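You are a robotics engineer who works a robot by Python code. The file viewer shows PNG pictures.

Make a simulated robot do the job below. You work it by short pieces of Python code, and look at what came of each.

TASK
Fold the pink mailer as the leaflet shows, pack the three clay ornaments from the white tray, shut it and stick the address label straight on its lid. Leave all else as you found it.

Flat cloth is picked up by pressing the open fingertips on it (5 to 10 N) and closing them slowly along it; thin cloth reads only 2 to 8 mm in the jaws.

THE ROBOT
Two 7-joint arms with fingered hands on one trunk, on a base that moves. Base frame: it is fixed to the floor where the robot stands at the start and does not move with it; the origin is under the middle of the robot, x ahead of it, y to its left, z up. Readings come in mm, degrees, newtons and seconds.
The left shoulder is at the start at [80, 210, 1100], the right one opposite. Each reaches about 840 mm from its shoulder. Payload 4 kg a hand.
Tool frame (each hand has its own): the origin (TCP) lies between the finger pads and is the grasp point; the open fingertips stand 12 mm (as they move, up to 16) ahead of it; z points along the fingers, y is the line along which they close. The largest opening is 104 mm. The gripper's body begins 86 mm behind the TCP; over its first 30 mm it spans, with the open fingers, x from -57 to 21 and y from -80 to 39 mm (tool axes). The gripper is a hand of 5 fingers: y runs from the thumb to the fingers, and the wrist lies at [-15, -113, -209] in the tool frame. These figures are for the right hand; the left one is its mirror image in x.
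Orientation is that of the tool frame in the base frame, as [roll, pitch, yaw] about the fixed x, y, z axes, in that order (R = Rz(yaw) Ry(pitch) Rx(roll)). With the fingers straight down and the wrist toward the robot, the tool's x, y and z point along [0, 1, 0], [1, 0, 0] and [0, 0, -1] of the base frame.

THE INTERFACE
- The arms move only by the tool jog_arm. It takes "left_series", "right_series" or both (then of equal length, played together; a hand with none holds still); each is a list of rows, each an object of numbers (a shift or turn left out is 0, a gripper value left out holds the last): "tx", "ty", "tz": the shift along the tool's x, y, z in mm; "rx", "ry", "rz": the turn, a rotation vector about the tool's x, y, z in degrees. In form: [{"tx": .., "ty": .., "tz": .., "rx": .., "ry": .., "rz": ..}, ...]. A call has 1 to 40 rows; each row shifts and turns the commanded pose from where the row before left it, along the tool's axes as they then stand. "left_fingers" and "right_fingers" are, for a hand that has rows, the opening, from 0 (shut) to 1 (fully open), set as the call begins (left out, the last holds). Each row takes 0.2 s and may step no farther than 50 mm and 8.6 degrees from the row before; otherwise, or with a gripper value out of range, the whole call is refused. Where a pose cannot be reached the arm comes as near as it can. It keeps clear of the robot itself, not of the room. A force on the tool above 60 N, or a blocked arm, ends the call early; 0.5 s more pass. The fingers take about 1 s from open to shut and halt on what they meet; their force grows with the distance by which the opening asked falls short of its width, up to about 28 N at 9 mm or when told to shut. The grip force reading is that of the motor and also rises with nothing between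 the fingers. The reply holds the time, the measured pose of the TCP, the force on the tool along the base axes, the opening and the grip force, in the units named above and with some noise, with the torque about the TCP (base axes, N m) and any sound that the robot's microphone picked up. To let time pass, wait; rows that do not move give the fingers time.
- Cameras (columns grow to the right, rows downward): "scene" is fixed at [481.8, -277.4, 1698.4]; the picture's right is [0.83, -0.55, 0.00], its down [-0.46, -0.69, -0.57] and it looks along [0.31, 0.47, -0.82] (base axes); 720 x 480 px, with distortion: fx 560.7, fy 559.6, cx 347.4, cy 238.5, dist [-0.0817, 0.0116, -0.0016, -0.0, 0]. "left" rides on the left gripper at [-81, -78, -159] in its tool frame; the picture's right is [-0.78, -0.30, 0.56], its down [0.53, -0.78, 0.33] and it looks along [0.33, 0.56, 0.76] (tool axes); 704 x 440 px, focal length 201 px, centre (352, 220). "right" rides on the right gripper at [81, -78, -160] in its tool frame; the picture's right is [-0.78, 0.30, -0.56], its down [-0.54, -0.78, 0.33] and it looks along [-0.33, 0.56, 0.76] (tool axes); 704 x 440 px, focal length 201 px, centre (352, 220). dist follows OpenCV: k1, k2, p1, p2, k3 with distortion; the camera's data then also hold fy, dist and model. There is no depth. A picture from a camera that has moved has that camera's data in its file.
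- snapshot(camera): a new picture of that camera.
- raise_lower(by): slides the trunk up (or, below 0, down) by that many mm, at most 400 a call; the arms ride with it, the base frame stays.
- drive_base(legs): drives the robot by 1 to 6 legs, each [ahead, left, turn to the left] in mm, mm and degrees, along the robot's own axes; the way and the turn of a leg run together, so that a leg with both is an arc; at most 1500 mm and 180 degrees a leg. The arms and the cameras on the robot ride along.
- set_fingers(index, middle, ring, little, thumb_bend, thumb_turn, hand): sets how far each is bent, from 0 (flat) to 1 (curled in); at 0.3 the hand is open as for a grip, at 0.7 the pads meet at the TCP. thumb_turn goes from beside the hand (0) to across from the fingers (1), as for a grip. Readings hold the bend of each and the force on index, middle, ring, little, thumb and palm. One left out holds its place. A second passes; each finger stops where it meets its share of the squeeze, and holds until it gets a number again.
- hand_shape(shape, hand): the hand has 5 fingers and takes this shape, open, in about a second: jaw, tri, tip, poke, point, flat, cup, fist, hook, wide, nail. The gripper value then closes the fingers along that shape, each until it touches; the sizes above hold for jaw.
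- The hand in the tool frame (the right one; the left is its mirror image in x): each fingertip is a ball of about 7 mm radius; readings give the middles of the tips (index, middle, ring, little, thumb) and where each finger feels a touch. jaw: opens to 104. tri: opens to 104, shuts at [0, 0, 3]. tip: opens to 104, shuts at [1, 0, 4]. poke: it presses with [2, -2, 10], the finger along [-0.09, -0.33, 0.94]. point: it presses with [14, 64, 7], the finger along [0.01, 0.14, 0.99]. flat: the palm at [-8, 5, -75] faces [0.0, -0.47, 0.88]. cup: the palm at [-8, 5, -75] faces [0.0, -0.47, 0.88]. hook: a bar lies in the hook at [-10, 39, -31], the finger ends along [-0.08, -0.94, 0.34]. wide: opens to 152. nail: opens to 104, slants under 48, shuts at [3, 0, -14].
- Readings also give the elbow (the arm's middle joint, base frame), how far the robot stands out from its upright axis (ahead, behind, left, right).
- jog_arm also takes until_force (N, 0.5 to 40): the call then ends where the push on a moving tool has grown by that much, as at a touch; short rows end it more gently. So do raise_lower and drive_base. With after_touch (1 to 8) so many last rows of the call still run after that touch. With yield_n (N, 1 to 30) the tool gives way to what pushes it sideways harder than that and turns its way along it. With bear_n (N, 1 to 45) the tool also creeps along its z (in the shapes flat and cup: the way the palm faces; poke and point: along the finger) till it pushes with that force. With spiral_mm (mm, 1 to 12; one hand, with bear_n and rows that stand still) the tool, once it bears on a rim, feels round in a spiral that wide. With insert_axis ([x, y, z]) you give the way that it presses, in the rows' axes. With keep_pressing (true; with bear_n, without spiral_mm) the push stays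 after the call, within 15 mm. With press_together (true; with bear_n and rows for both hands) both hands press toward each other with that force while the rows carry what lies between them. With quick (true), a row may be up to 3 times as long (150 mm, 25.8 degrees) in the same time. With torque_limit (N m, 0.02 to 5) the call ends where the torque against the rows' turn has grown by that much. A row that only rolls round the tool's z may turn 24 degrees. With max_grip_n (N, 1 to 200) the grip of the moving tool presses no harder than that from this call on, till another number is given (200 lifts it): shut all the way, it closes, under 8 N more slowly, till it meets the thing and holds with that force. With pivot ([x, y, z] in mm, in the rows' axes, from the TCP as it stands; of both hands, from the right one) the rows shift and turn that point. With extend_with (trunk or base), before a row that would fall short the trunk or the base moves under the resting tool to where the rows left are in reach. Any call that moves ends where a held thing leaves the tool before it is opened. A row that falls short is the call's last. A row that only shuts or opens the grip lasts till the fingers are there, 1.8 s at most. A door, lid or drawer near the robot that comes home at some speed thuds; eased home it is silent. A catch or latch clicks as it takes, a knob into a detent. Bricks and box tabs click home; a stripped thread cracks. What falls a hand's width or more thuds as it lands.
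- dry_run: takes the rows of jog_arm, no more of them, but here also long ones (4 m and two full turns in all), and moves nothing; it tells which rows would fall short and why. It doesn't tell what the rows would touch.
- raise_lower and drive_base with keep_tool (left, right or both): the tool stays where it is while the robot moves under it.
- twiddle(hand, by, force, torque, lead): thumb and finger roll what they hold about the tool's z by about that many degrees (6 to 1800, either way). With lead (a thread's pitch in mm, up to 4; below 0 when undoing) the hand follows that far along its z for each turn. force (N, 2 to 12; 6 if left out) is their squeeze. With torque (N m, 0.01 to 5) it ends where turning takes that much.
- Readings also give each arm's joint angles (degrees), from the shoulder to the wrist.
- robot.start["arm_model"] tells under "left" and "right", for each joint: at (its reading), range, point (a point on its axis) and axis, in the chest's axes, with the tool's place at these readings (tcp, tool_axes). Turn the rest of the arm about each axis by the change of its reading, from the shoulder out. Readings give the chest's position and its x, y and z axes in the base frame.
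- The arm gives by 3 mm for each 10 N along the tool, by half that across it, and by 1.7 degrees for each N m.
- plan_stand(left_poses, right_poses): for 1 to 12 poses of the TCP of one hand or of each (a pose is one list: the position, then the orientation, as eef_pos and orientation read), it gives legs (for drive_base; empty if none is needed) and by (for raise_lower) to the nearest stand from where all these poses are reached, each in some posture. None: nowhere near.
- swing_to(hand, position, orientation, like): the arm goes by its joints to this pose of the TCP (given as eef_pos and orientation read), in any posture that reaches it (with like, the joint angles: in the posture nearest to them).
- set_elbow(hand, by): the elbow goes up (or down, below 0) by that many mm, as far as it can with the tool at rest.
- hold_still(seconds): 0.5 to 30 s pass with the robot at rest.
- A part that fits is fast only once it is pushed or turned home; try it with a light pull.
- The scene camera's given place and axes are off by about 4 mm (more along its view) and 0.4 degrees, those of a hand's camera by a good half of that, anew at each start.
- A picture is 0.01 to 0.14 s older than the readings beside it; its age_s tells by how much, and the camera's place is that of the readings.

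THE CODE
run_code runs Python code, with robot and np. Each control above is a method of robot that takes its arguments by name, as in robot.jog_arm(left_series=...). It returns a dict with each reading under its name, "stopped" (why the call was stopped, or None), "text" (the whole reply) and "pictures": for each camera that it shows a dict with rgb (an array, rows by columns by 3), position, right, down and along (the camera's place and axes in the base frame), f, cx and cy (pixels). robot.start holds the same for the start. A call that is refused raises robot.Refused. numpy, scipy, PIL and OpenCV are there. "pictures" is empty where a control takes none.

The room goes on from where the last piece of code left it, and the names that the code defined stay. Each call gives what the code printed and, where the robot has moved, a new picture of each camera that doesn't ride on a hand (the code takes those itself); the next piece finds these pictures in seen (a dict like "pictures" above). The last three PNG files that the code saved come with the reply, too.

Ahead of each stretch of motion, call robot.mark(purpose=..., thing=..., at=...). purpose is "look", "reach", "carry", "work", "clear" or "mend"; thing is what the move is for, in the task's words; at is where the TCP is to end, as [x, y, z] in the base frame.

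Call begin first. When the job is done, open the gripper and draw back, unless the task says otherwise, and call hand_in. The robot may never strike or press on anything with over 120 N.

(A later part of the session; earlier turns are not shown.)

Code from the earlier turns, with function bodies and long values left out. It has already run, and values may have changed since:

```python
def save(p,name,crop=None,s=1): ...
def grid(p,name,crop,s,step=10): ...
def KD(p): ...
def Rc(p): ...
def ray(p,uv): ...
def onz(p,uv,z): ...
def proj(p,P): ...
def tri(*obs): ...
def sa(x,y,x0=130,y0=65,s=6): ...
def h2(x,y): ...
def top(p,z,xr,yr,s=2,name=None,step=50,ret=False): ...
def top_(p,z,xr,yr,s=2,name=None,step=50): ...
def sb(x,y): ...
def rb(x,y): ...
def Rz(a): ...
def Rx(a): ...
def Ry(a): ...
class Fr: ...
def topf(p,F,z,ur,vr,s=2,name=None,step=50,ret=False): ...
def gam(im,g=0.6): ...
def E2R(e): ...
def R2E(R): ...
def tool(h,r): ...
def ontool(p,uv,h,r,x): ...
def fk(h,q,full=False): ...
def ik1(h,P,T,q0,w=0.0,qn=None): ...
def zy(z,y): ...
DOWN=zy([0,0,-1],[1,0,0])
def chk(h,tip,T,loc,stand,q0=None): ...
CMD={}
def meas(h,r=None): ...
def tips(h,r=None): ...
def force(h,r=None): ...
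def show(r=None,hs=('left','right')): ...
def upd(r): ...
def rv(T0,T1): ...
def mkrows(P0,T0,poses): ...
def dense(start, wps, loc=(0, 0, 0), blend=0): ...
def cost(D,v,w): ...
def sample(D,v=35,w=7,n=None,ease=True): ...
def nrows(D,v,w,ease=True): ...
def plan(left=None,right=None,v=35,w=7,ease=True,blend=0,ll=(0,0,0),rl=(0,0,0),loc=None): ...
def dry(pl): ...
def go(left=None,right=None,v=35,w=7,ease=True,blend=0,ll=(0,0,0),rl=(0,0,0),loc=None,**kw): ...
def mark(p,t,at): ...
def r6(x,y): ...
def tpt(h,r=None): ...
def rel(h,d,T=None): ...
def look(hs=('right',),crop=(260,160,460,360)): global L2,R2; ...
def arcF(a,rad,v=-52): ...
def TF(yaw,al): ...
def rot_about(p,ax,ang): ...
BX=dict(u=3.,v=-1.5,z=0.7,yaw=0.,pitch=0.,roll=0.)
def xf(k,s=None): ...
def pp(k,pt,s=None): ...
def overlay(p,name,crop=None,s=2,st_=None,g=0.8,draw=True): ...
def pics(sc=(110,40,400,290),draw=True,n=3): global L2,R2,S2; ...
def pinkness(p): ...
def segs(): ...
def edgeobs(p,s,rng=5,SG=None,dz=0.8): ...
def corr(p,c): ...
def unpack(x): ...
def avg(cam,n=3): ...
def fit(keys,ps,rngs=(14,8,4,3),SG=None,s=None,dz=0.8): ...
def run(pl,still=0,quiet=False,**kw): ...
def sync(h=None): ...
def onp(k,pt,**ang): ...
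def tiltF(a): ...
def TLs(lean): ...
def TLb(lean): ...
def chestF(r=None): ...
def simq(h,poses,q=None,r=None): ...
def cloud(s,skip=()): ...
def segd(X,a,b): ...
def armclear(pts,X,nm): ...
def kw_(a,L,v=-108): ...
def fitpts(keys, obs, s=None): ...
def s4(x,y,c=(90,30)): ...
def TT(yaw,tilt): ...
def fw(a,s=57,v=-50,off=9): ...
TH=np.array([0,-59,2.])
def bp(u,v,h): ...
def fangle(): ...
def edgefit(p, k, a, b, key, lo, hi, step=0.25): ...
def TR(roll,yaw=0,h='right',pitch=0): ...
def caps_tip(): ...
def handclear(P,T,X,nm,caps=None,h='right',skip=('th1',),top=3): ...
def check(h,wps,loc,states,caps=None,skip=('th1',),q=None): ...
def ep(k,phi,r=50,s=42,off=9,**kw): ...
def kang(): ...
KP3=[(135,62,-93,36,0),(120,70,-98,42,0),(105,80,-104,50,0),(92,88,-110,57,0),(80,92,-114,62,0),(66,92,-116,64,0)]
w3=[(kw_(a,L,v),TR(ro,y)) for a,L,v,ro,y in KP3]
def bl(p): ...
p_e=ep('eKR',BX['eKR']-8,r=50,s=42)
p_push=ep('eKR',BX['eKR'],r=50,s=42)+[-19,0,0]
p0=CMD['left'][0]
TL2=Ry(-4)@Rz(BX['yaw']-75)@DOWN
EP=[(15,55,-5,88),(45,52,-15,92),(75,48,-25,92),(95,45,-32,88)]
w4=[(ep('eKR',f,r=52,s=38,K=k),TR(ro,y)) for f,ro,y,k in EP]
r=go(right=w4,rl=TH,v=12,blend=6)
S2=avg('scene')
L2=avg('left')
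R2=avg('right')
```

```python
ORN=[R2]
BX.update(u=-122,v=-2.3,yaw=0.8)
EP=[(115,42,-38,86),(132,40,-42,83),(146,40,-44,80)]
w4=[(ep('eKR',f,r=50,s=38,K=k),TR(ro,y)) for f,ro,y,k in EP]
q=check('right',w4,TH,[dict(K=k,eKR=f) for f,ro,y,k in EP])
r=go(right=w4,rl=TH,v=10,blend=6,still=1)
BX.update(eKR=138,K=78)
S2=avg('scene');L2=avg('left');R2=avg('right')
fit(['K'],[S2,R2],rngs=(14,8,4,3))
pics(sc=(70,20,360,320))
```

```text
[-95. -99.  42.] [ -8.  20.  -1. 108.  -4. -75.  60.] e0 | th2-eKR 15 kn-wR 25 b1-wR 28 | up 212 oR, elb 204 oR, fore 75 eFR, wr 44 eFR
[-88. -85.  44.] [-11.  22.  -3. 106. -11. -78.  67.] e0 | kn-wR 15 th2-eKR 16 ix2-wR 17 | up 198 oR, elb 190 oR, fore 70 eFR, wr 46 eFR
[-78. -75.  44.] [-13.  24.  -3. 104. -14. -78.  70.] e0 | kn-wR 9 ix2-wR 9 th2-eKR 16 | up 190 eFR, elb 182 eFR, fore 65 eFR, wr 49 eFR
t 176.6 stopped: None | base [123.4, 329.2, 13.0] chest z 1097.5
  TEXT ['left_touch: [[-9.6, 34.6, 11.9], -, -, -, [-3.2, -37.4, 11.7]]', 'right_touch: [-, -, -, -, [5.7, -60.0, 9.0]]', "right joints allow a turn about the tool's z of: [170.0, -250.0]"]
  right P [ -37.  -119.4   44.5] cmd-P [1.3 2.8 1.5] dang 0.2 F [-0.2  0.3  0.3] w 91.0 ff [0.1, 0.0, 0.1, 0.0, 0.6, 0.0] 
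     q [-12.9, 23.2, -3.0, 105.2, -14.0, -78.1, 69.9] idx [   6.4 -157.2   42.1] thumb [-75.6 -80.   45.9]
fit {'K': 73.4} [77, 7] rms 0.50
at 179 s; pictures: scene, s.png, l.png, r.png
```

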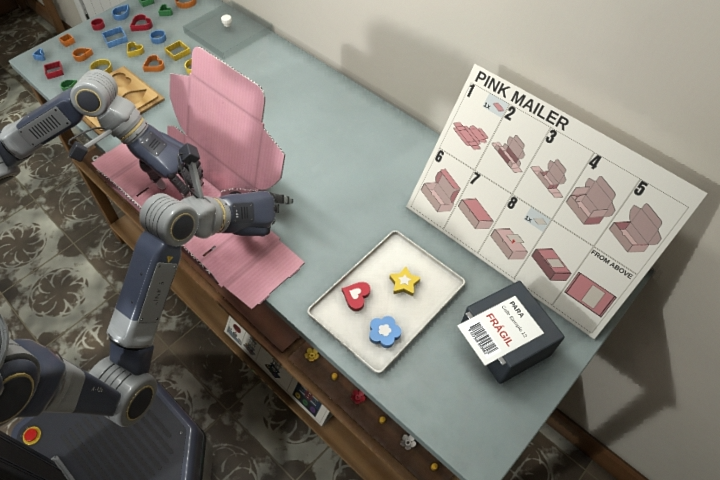

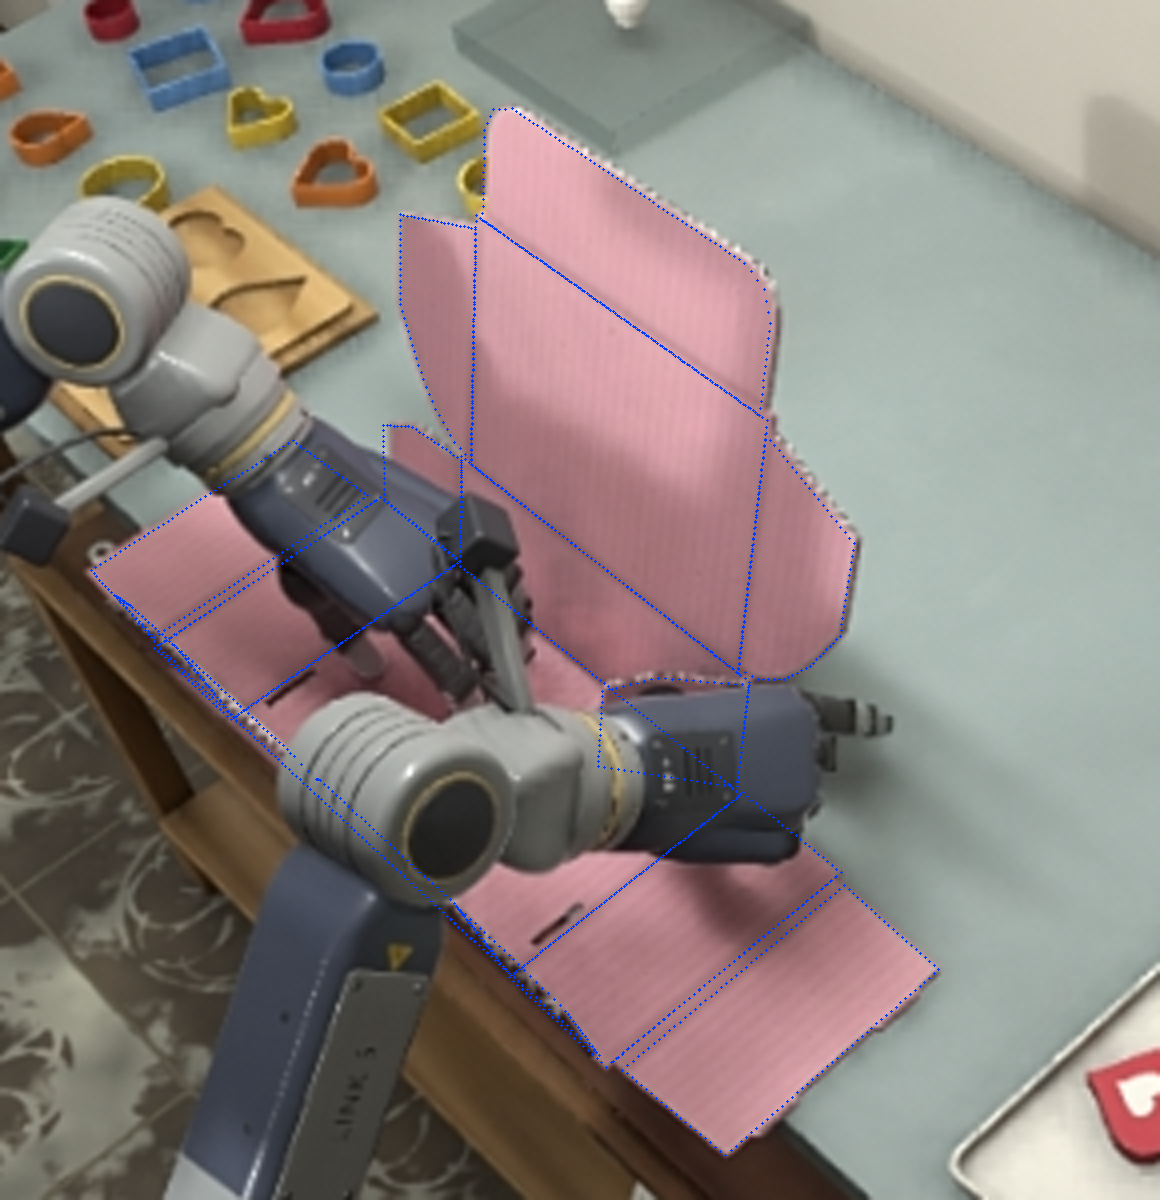

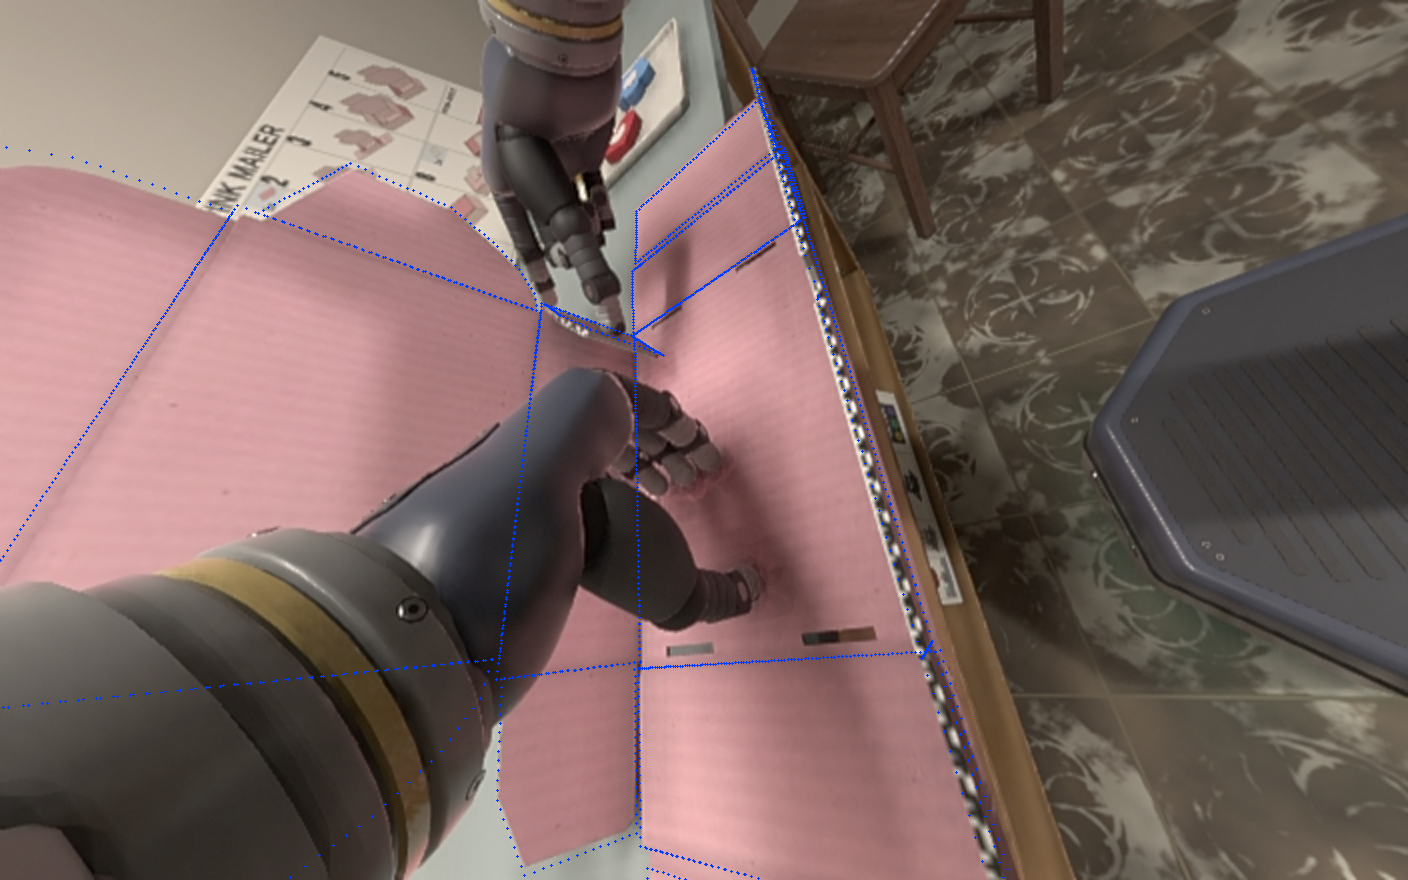

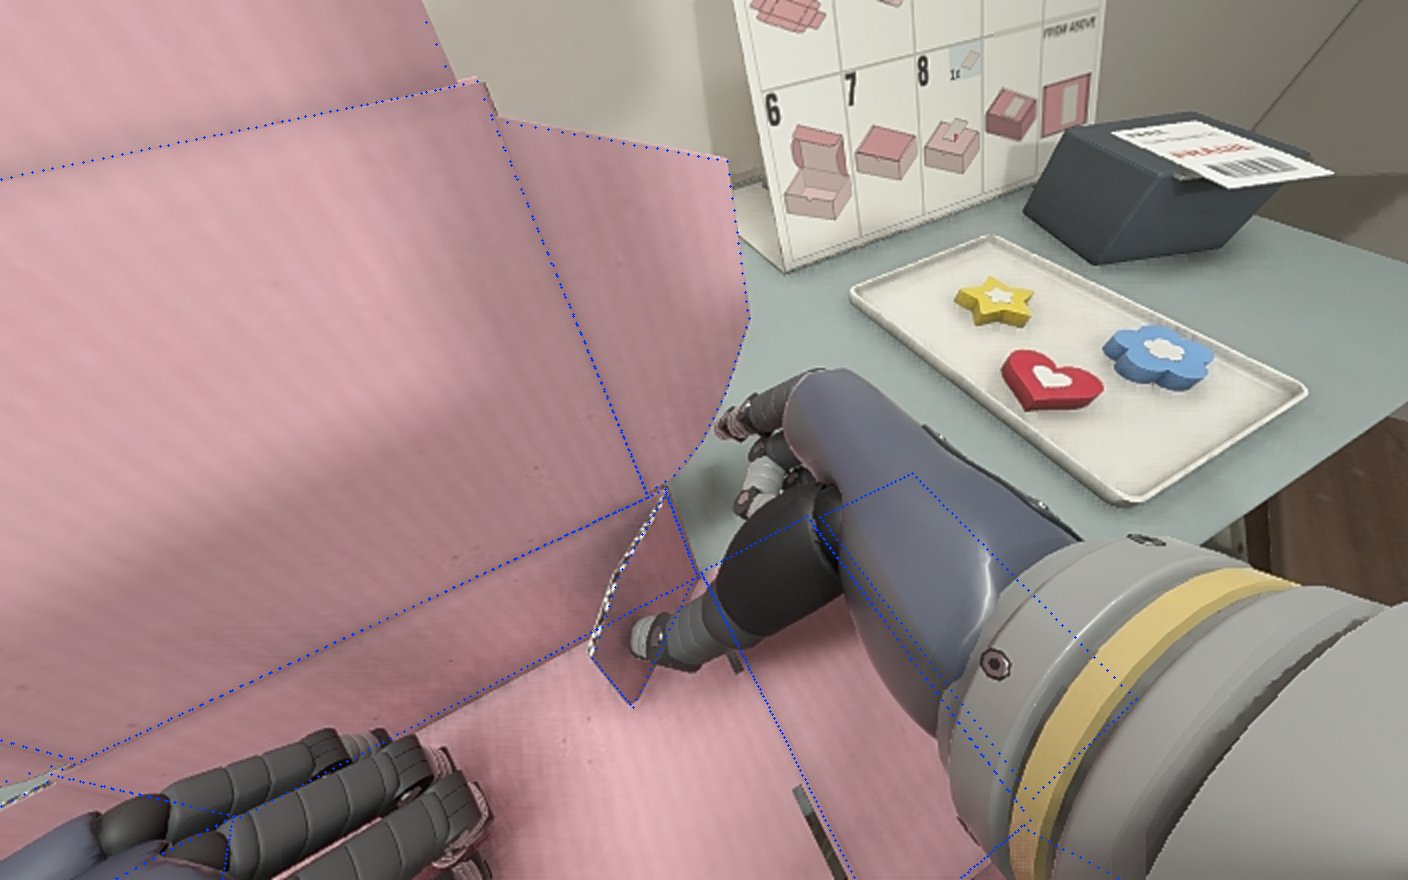

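```python
ORN.append(R2)
r=go(right=[(ep('eKR',150,r=52,s=38,K=72),TR(40,-48))],rl=TH,v=8,still=1,quiet=True); print(force('right'),r['right_finger forces'],bl(tips('right')[4]))
R3=avg('right',2); S3=avg('scene',2)
s=dict(BX); fit(['K'],[S3,R3],rngs=(14,8,4,3))
print(edgefit(R3,'eKR',(135,-152),(138.5,-112),'eKR',120,160))
BX['K']=81
EP=[(132,40,-42,77),(110,42,-36,80),(90,42,-30,81),(76,42,-26,81),(64,42,-24,81)]
w4=[(ep('eKR',f,r=50,s=38,K=k),TR(ro,y)) for f,ro,y,k in EP]
mark('clear','pink mailer: back right ear',w4[-1][0]-w4[-1][1]@TH)
r=go(right=w4,rl=TH,v=9,blend=6)
S2=avg('scene');L2=avg('left');R2=avg('right')
BX.update(eKR=81)
fit(['K'],[S2,R2],rngs=(14,8,4,3))
e=edgefit(R2,'eKR',(135,-152),(138.5,-112),'eKR',55,110); print(e); BX['eKR']=e[1]
pics(sc=(70,20,360,320))
```

```text
[-0.6 -0.6  0.4] [0.0, 0.1, 0.0, 0.0, 0.6, 0.1] [ 53.6 -72.8  49.2]
fit {'K': 66.3} [74, 7] rms 0.64
(np.float64(21.192758287178528), np.float64(145.25))
t 184.8 stopped: None | base [123.4, 329.1, 13.0] chest z 1097.5
  TEXT ['left_touch: [[-9.6, 33.2, 11.2], -, -, -, [-3.9, -37.2, 10.5]]', "right joints allow a turn about the tool's z of: [70.0, -200.0]"]
  right P [ -30.5 -168.    44.7] cmd-P [1.1 1.8 1.6] dang 0.3 F [-0.8  0.2 -0.9] w 95.4 ff [0.0, 0.0, 0.0, 0.1, 0.0, 0.0] 
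     q [1.9, 24.8, 3.8, 101.8, 18.5, -76.4, 36.2] idx [  23.2 -188.8   42.3] thumb [ -84.5 -144.5   43.7]
fit {'K': 66.4} [72, 13] rms 0.69
(np.float64(2.603501305036291), np.float64(55.0))
at 187 s; pictures: scene, s.png, l.png, r.png
```

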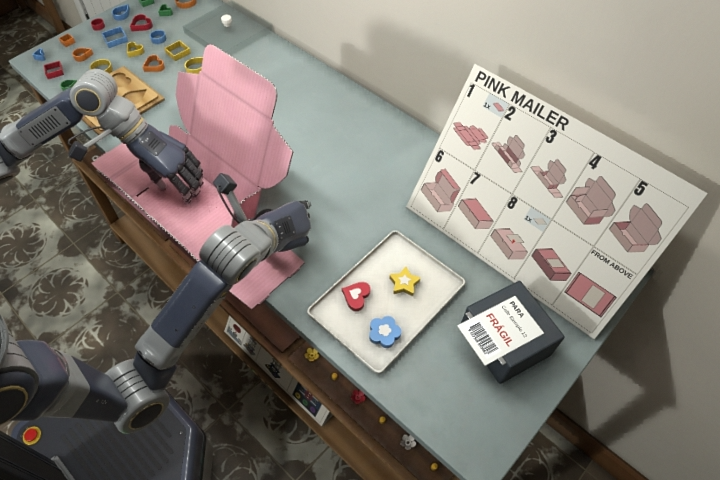

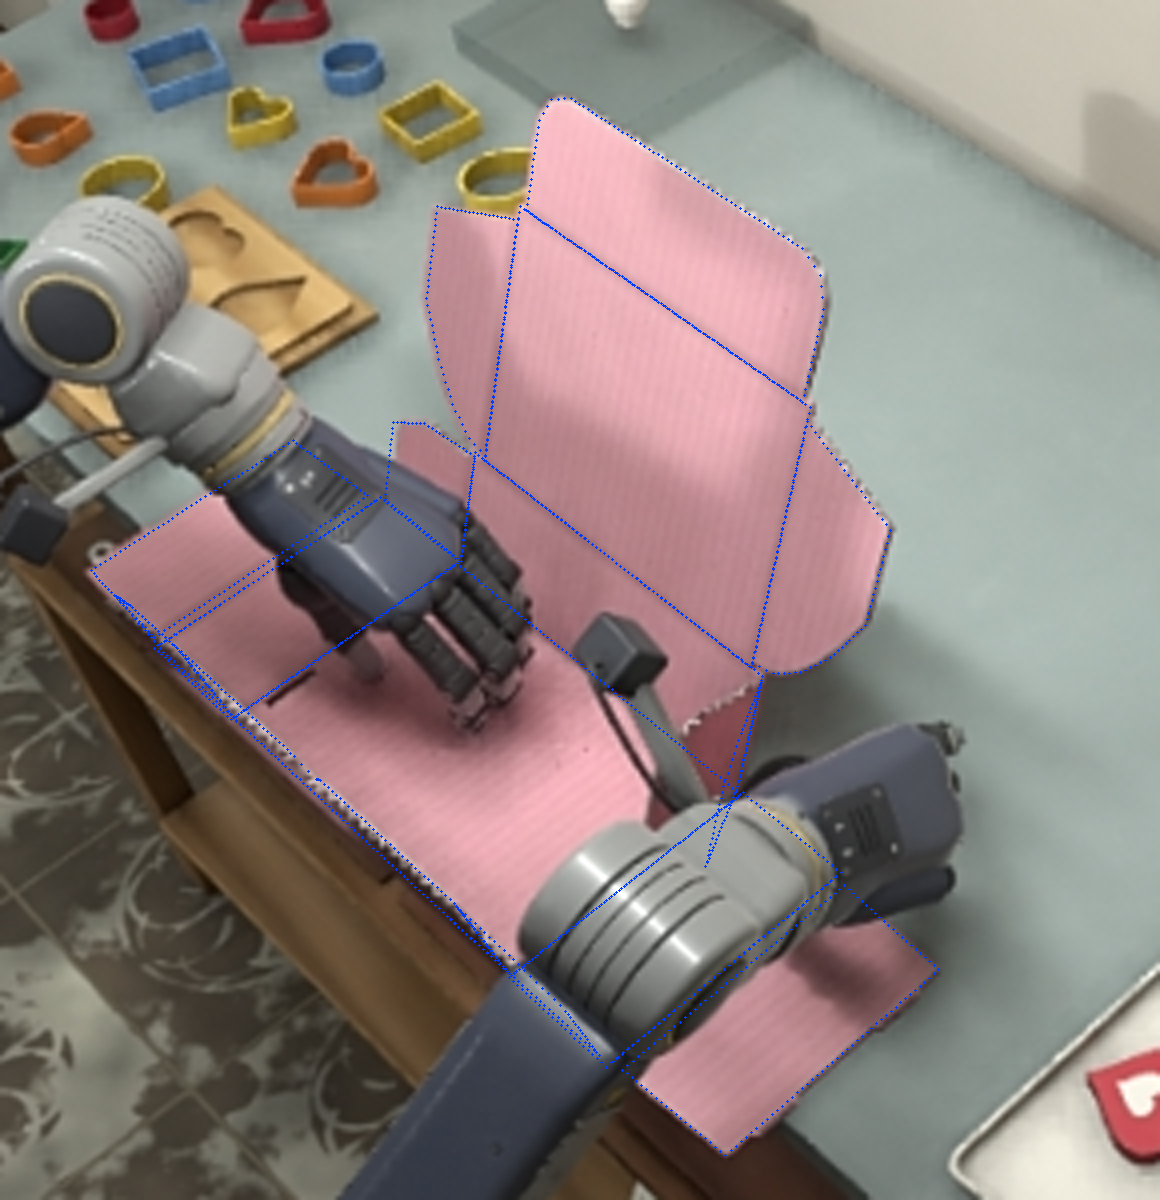

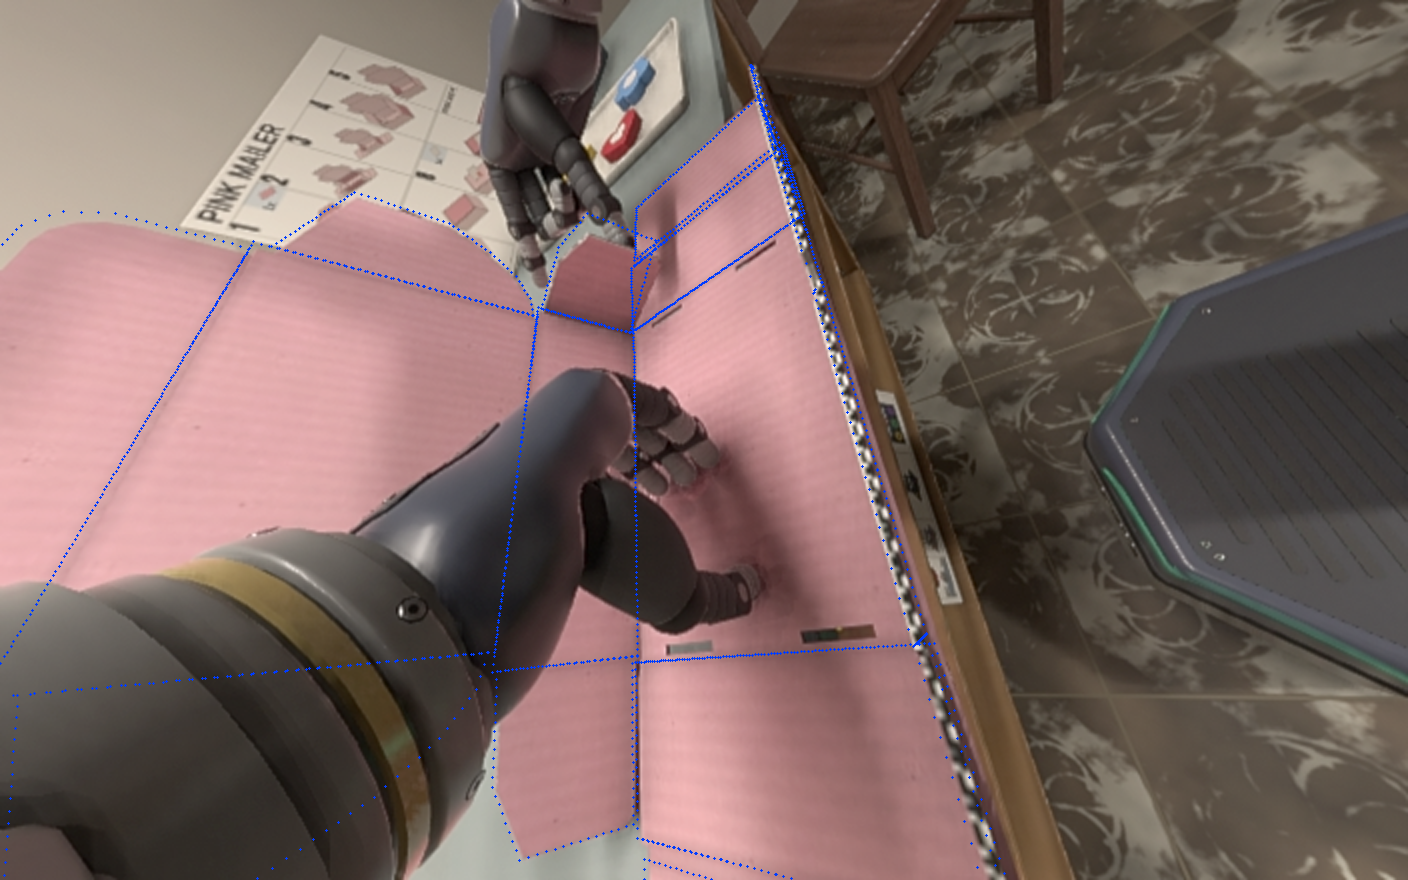

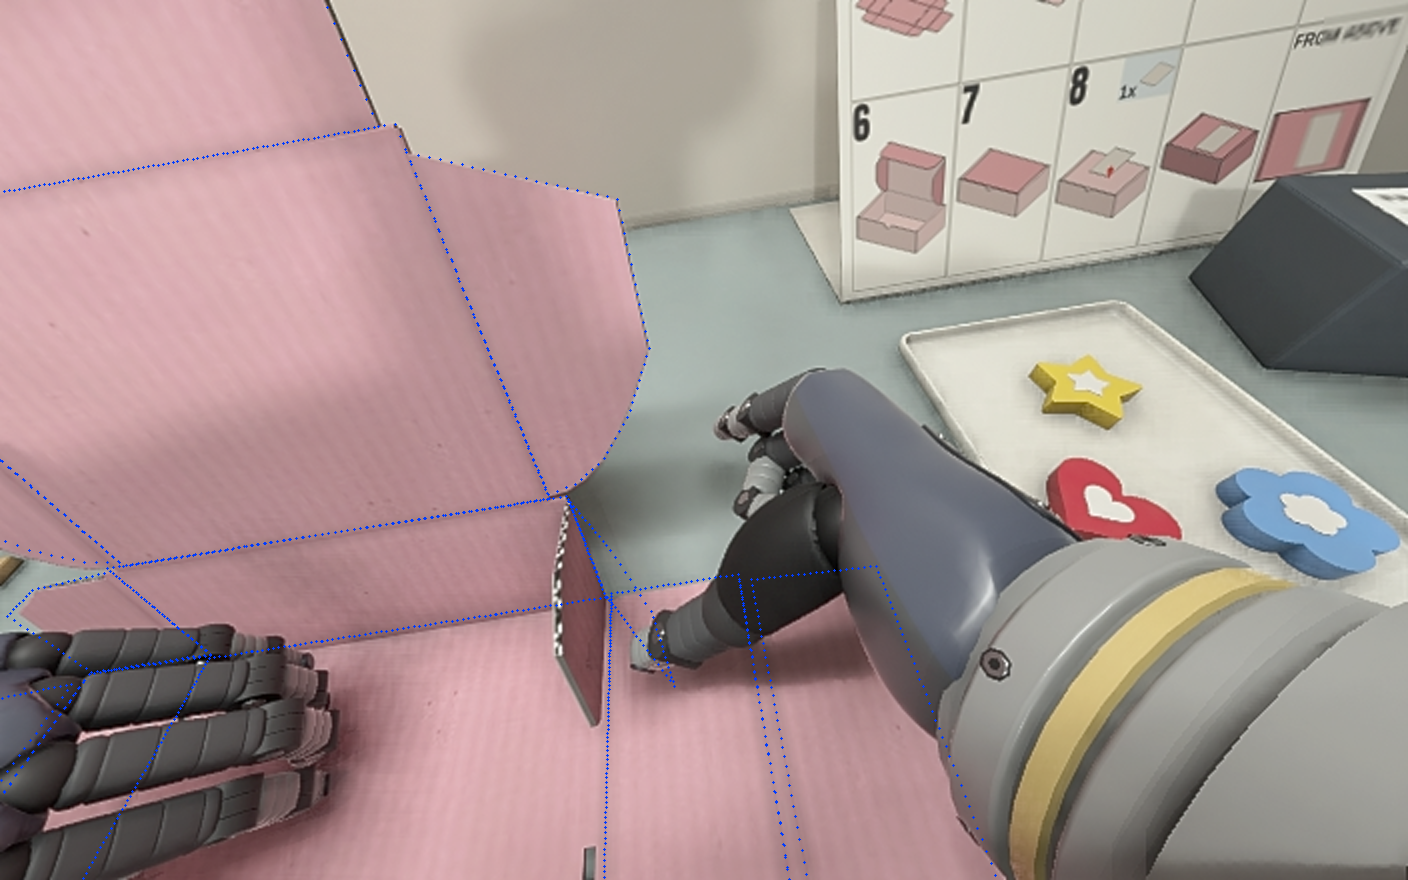

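```python
ORN.append(R2)
BX['eKR']=85
fitpts(['eKR'],[(R2,h2(596,724),'eKR',(74.5,-177.5)),(R2,h2(559,657),'eKR',(122,-177.5)),(L2,h2(588,235),'eKR',(135,-152))])
print(bl(tips('right')[4]))
for k in ('K',):
  for a in (66,75,81,85,90): print(a, bl(onp('eKR',(135,-152),K=a)).round(1), bl(onp('eKR',(74.5,-177.5),K=a)).round(1))
```

```text
fitpts {'eKR': 82.7} res [  1.7   1.9   1.2  -1.3 -14.6  11.8]
[  35.5 -142.7   43.7]
66 [  59.3 -115.3   75.9] [  11.6 -118.5   30.9]
75 [  47.7 -115.3   73. ] [   7.6 -118.5   21.1]
81 [  40.3 -115.3   70.1] [   5.8 -118.5   14.3]
85 [  35.5 -115.3   67.8] [   5.1 -118.5    9.7]
90 [  29.8 -115.3   64.4] [   4.5 -118.5    3.9]
at 187 s; pictures: none, as the robot has not moved
```

```python
w5=[(bp(80,-152,48),TR(55,-10)),(bp(110,-135,48),TR(63)),(bp(107,-100,48),TR(65)),(bp(80,-100,48),TR(65))]
q=check('right',w5,TH,[dict(K=66),dict(K=66),dict(K=66),dict(K=89)],skip=())
w6=[(bp(93,-104,48),TR(65)),(bp(93,-150,50),TR(58,-3)),(bp(0,-190,50),TR(45,-15)),(bp(-96,-196,42),TR(35,-20)),(ep('eFR',-14,r=52,s=36),TR(35,-20))]
q=check('right',w6,TH,[dict(K=81)]*5,skip=(),q=q)
mark('work','pink mailer: push the back wall upright',w5[-1][0]-w5[-1][1]@TH)
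r=go(right=w5,rl=TH,v=16,blend=8,quiet=True); print(force('right'),r['right_finger forces'])
r=go(right=w6[:1],rl=TH,v=6,quiet=True)
mark('reach','pink mailer: front right ear',w6[-1][0]-w6[-1][1]@TH)
r=go(right=w6[1:],rl=TH,v=30,blend=12)
S2=avg('scene');L2=avg('left');R2=avg('right')
BX['K']=80
fit(['u','v','yaw','K'],[S2,R2],rngs=(14,8,4,3))
pics(sc=(70,20,360,320))
```

```text
[ -40. -153.   48.] [  7.  34.   8.  80.  44. -73.  17.] e0 | th1-eKR 32 cur-tab 33 ix1-tab 39 | up 144 iR, elb 136 iR, fore 72 iR, wr 78 iR
[ -10. -136.   48.] [  7.  43.   9.  60.  56. -73.   5.] e0 | th1-wR 21 th2-wR 22 th3-wR 22 | up 109 eFR, elb 101 eFR, fore 55 iR, wr 63 iR
[ -14. -101.   48.] [  3.  41.   9.  62.  57. -69.   7.] e0 | th3-wR 0 th2-wR 3 th1-K 4 | up 111 eFR, elb 103 eFR, fore 45 iR, wr 44 wR
[ -41. -101.   48.] [  3.  36.   9.  70.  56. -71.  10.] e0 | th1-K 0 th2-K 4 th3-wR 9 | up 132 eFR, elb 124 eFR, fore 45 iR, wr 42 wR
[ -28. -105.   48.] [  4.  39.   8.  66.  57. -70.   8.] e0 | th1-K 6 th2-eKR 10 th3-wR 11 | up 124 eFR, elb 116 eFR, fore 46 iR, wr 46 wR
[ -27. -151.   50.] [  9.  40.   6.  69.  51. -74.  10.] e0 | cur-tab 31 th1-wR 32 th2-wR 34 | up 124 iR, elb 116 iR, fore 66 iR, wr 75 iR
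[-119. -192.   50.] [ 13.  24.   5. 102.  35. -84.  22.] e0 | th1-rR 41 ix1-tab 41 th1-tab 42 | up 193 iR, elb 185 iR, fore 123 iR, wr 107 iR
[-215. -200.   42.] [ 15.  11.   4. 125.  26. -93.  24.] e0 | th1-eFR 18 th2-eFR 29 ix1-iR 32 | up 258 oR, elb 250 oR, fore 171 eFR, wr 119 eFR
[-218. -162.   33.] [  9.   7.  -0. 126.  20. -88.  30.] e0 | th2-eFR 11 th1-eFR 14 th3-eFR 16 | up 274 eFR, elb 269 oR, fore 156 eFR, wr 92 eFR
[ 1.1 -0.   0.3] [0.0, 0.0, 0.1, 0.1, 0.9, 0.1]
t 194.5 stopped: None | base [123.4, 329.2, 13.0] chest z 1097.5
  TEXT ['left_touch: [[-10.3, 34.3, 12.4], -, -, -, [-3.8, -35.6, 12.1]]', "right joints allow a turn about the tool's z of: [40.0, -230.0]"]
  right P [-160.4 -182.4   32.9] cmd-P [-2.2 -0.   1.9] dang 0.2 F [-0.4  0.2  0.6] w 96.7 ff [0.0, 0.0, 0.0, 0.0, 0.1, 0.0] 
     q [7.2, 6.5, 2.4, 126.5, 20.3, -87.2, 29.5] idx [-105.5 -199.6   30.4] thumb [-217.2 -161.9   32.2]
fit {'u': -123.1, 'v': -2.5, 'yaw': 1.0, 'K': 80.7} [69, 8] rms 0.48
at 198 s; pictures: scene, s.png, l.png, r.png
```

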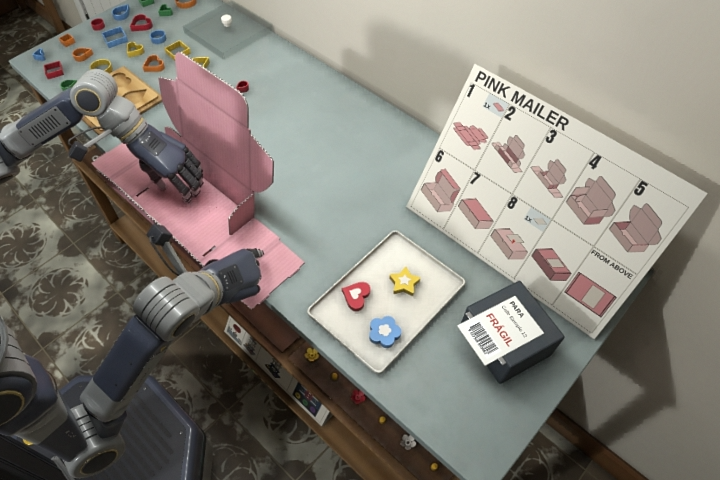

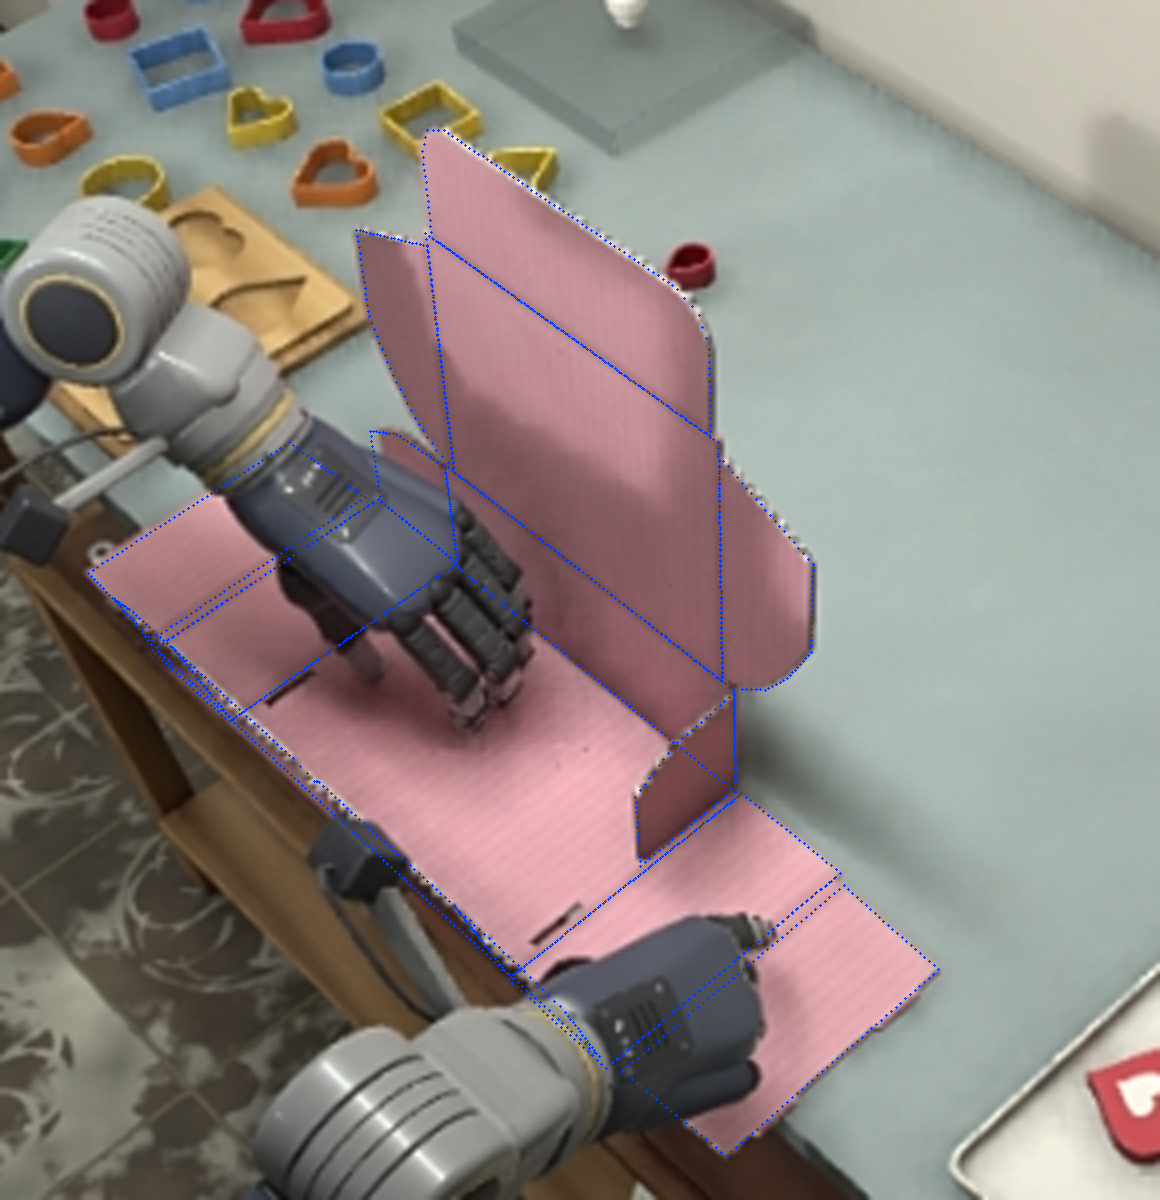

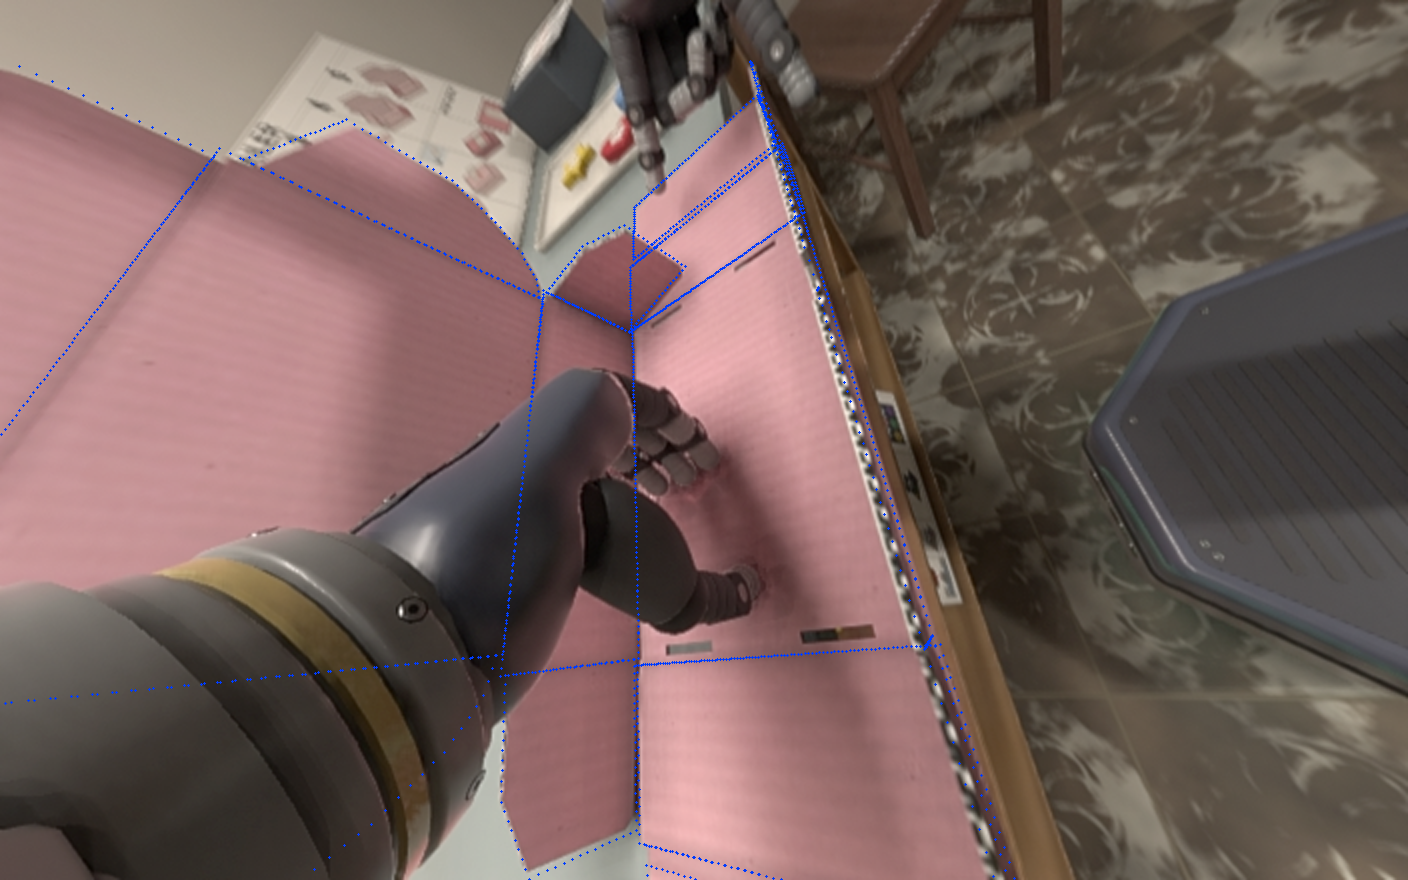

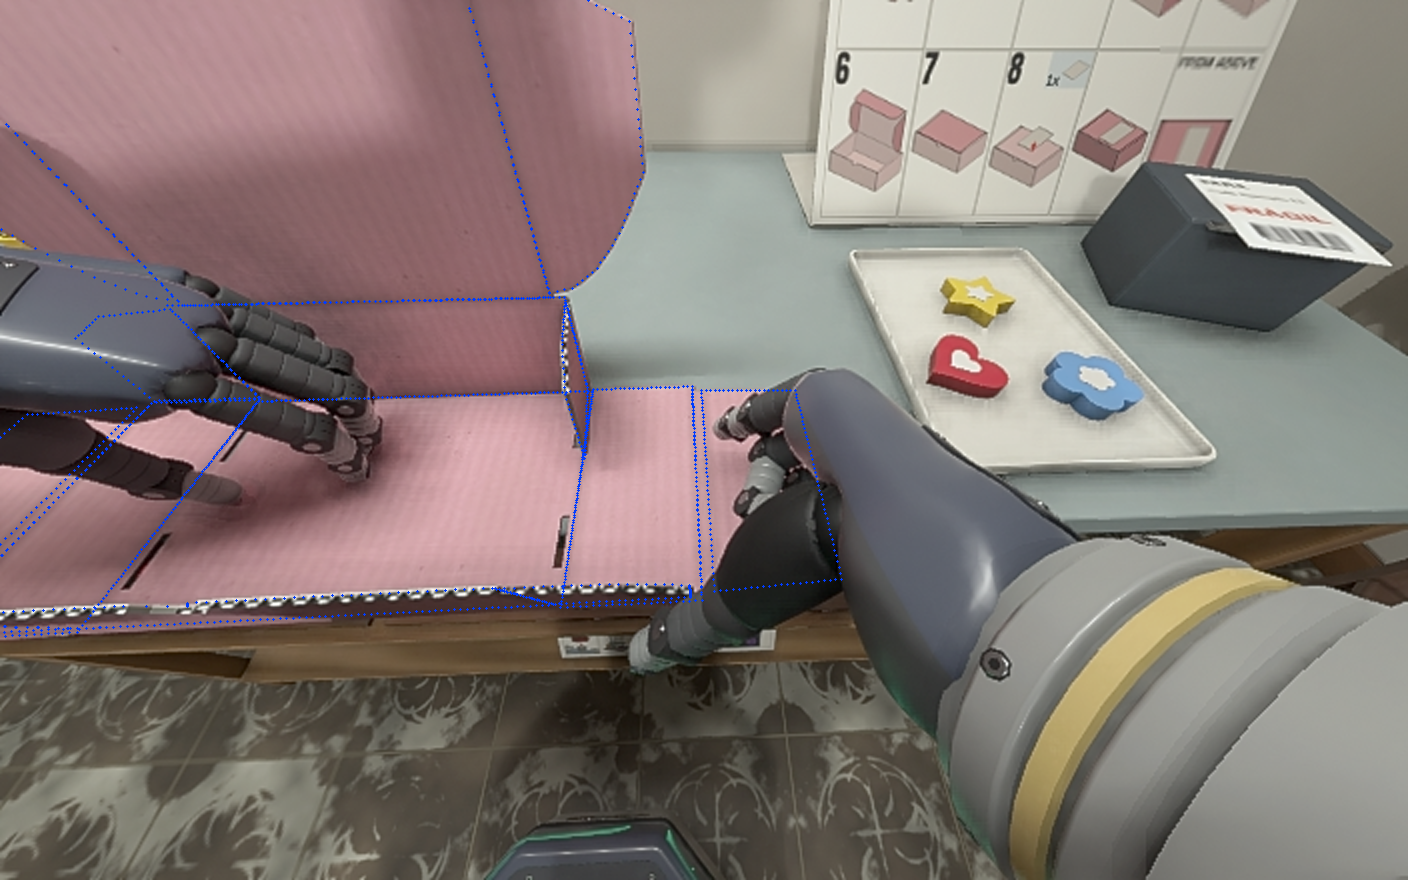

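```python
ORN.append(R2)
EP=[(15,35,-20,88,50),(45,35,-20,92,50),(75,35,-22,92,50),(95,36,-26,88,48),(115,36,-30,86,48),(132,36,-34,82,50),(150,36,-38,75,53)]
w4=[(ep('eFR',f,r=rr,s=32,F=k),TR(ro,y)) for f,ro,y,k,rr in EP]
q=check('right',w4,TH,[dict(F=k,eFR=f) for f,ro,y,k,rr in EP])
mark('work','pink mailer: fold the front right ear in',w4[-1][0]-w4[-1][1]@TH)
r=go(right=w4,rl=TH,v=12,blend=6,still=1)
BX.update(eFR=145,F=73)
S2=avg('scene');L2=avg('left');R2=avg('right')
e=edgefit(R2,'F',(-140.5,-100),(-140.5,-15),'F',55,95); print(e); BX['F']=e[1]
e=edgefit(R2,'eFR',(-135,-152),(-138.5,-112),'eFR',120,165); print(e); BX['eFR']=e[1]
pics(sc=(70,20,360,320))
```

```text
[-189. -164.   33.] [  7.  12.   2. 120.  20. -87.  30.] e0 | th2-eFR 5 th3-eFR 14 ix1-iR 23 | up 250 oR, elb 242 oR, fore 153 eFR, wr 90 eFR
[-162. -155.   32.] [  5.  16.   1. 115.  18. -85.  31.] e0 | th2-eFR 11 th3-eFR 22 ix1-iR 22 | up 230 oR, elb 222 oR, fore 145 iR, wr 95 eFR
[-145. -135.   31.] [  2.  18.  -1. 113.  13. -83.  37.] e0 | th2-eFR 13 ix1-tab 22 th1-tab 23 | up 221 oR, elb 213 oR, fore 133 F, wr 88 F
[-145. -118.   35.] [ -1.  17.  -3. 114.   8. -82.  44.] e0 | th2-eFR 11 th3-eFR 23 ix1-oR 26 | up 225 oR, elb 217 oR, fore 122 F, wr 75 F
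[-148. -101.   36.] [ -4.  16.  -5. 116.   1. -82.  51.] e0 | th2-eFR 8 th3-eFR 19 ix1-oR 26 | up 229 oR, elb 221 oR, fore 113 F, wr 62 F
[-155.  -86.   39.] [ -8.  15.  -7. 118.  -6. -84.  59.] e0 | th2-eFR 5 th3-eFR 14 cur2-eKR 26 | up 233 oR, elb 225 oR, fore 110 F, wr 54 F
[-169.  -72.   41.] [-12.  14.  -9. 120. -14. -86.  66.] e0 | th2-eFR 2 th3-eFR 10 ix1-eKR 17 | up 241 oR, elb 233 oR, fore 112 F, wr 52 F
t 201.3 stopped: None | base [123.4, 329.2, 13.0] chest z 1097.5
  TEXT ['left_touch: [[-10.2, 35.0, 12.6], -, -, -, [-4.2, -37.2, 12.7]]', 'right_touch: [-, -, -, -, [-0.5, -62.1, 3.1]]', "right joints allow a turn about the tool's z of: [40.0, -270.0]"]
  right P [-121.4 -109.6   41.8] cmd-P [-0.7  1.2  0.5] dang 0.2 F [0.4 0.2 0.6] w 91.1 ff [0.0, 0.0, 0.1, 0.0, 0.6, 0.1] 
     q [-11.6, 13.2, -9.1, 120.9, -13.6, -86.2, 65.7] idx [ -74.3 -142.7   39.4] thumb [-163.4  -75.7   40.4]
(np.float64(-0.6487763898982003), np.float64(73.5))
(np.float64(5.753137035892042), np.float64(145.25))
at 203 s; pictures: scene, s.png, l.png, r.png
```

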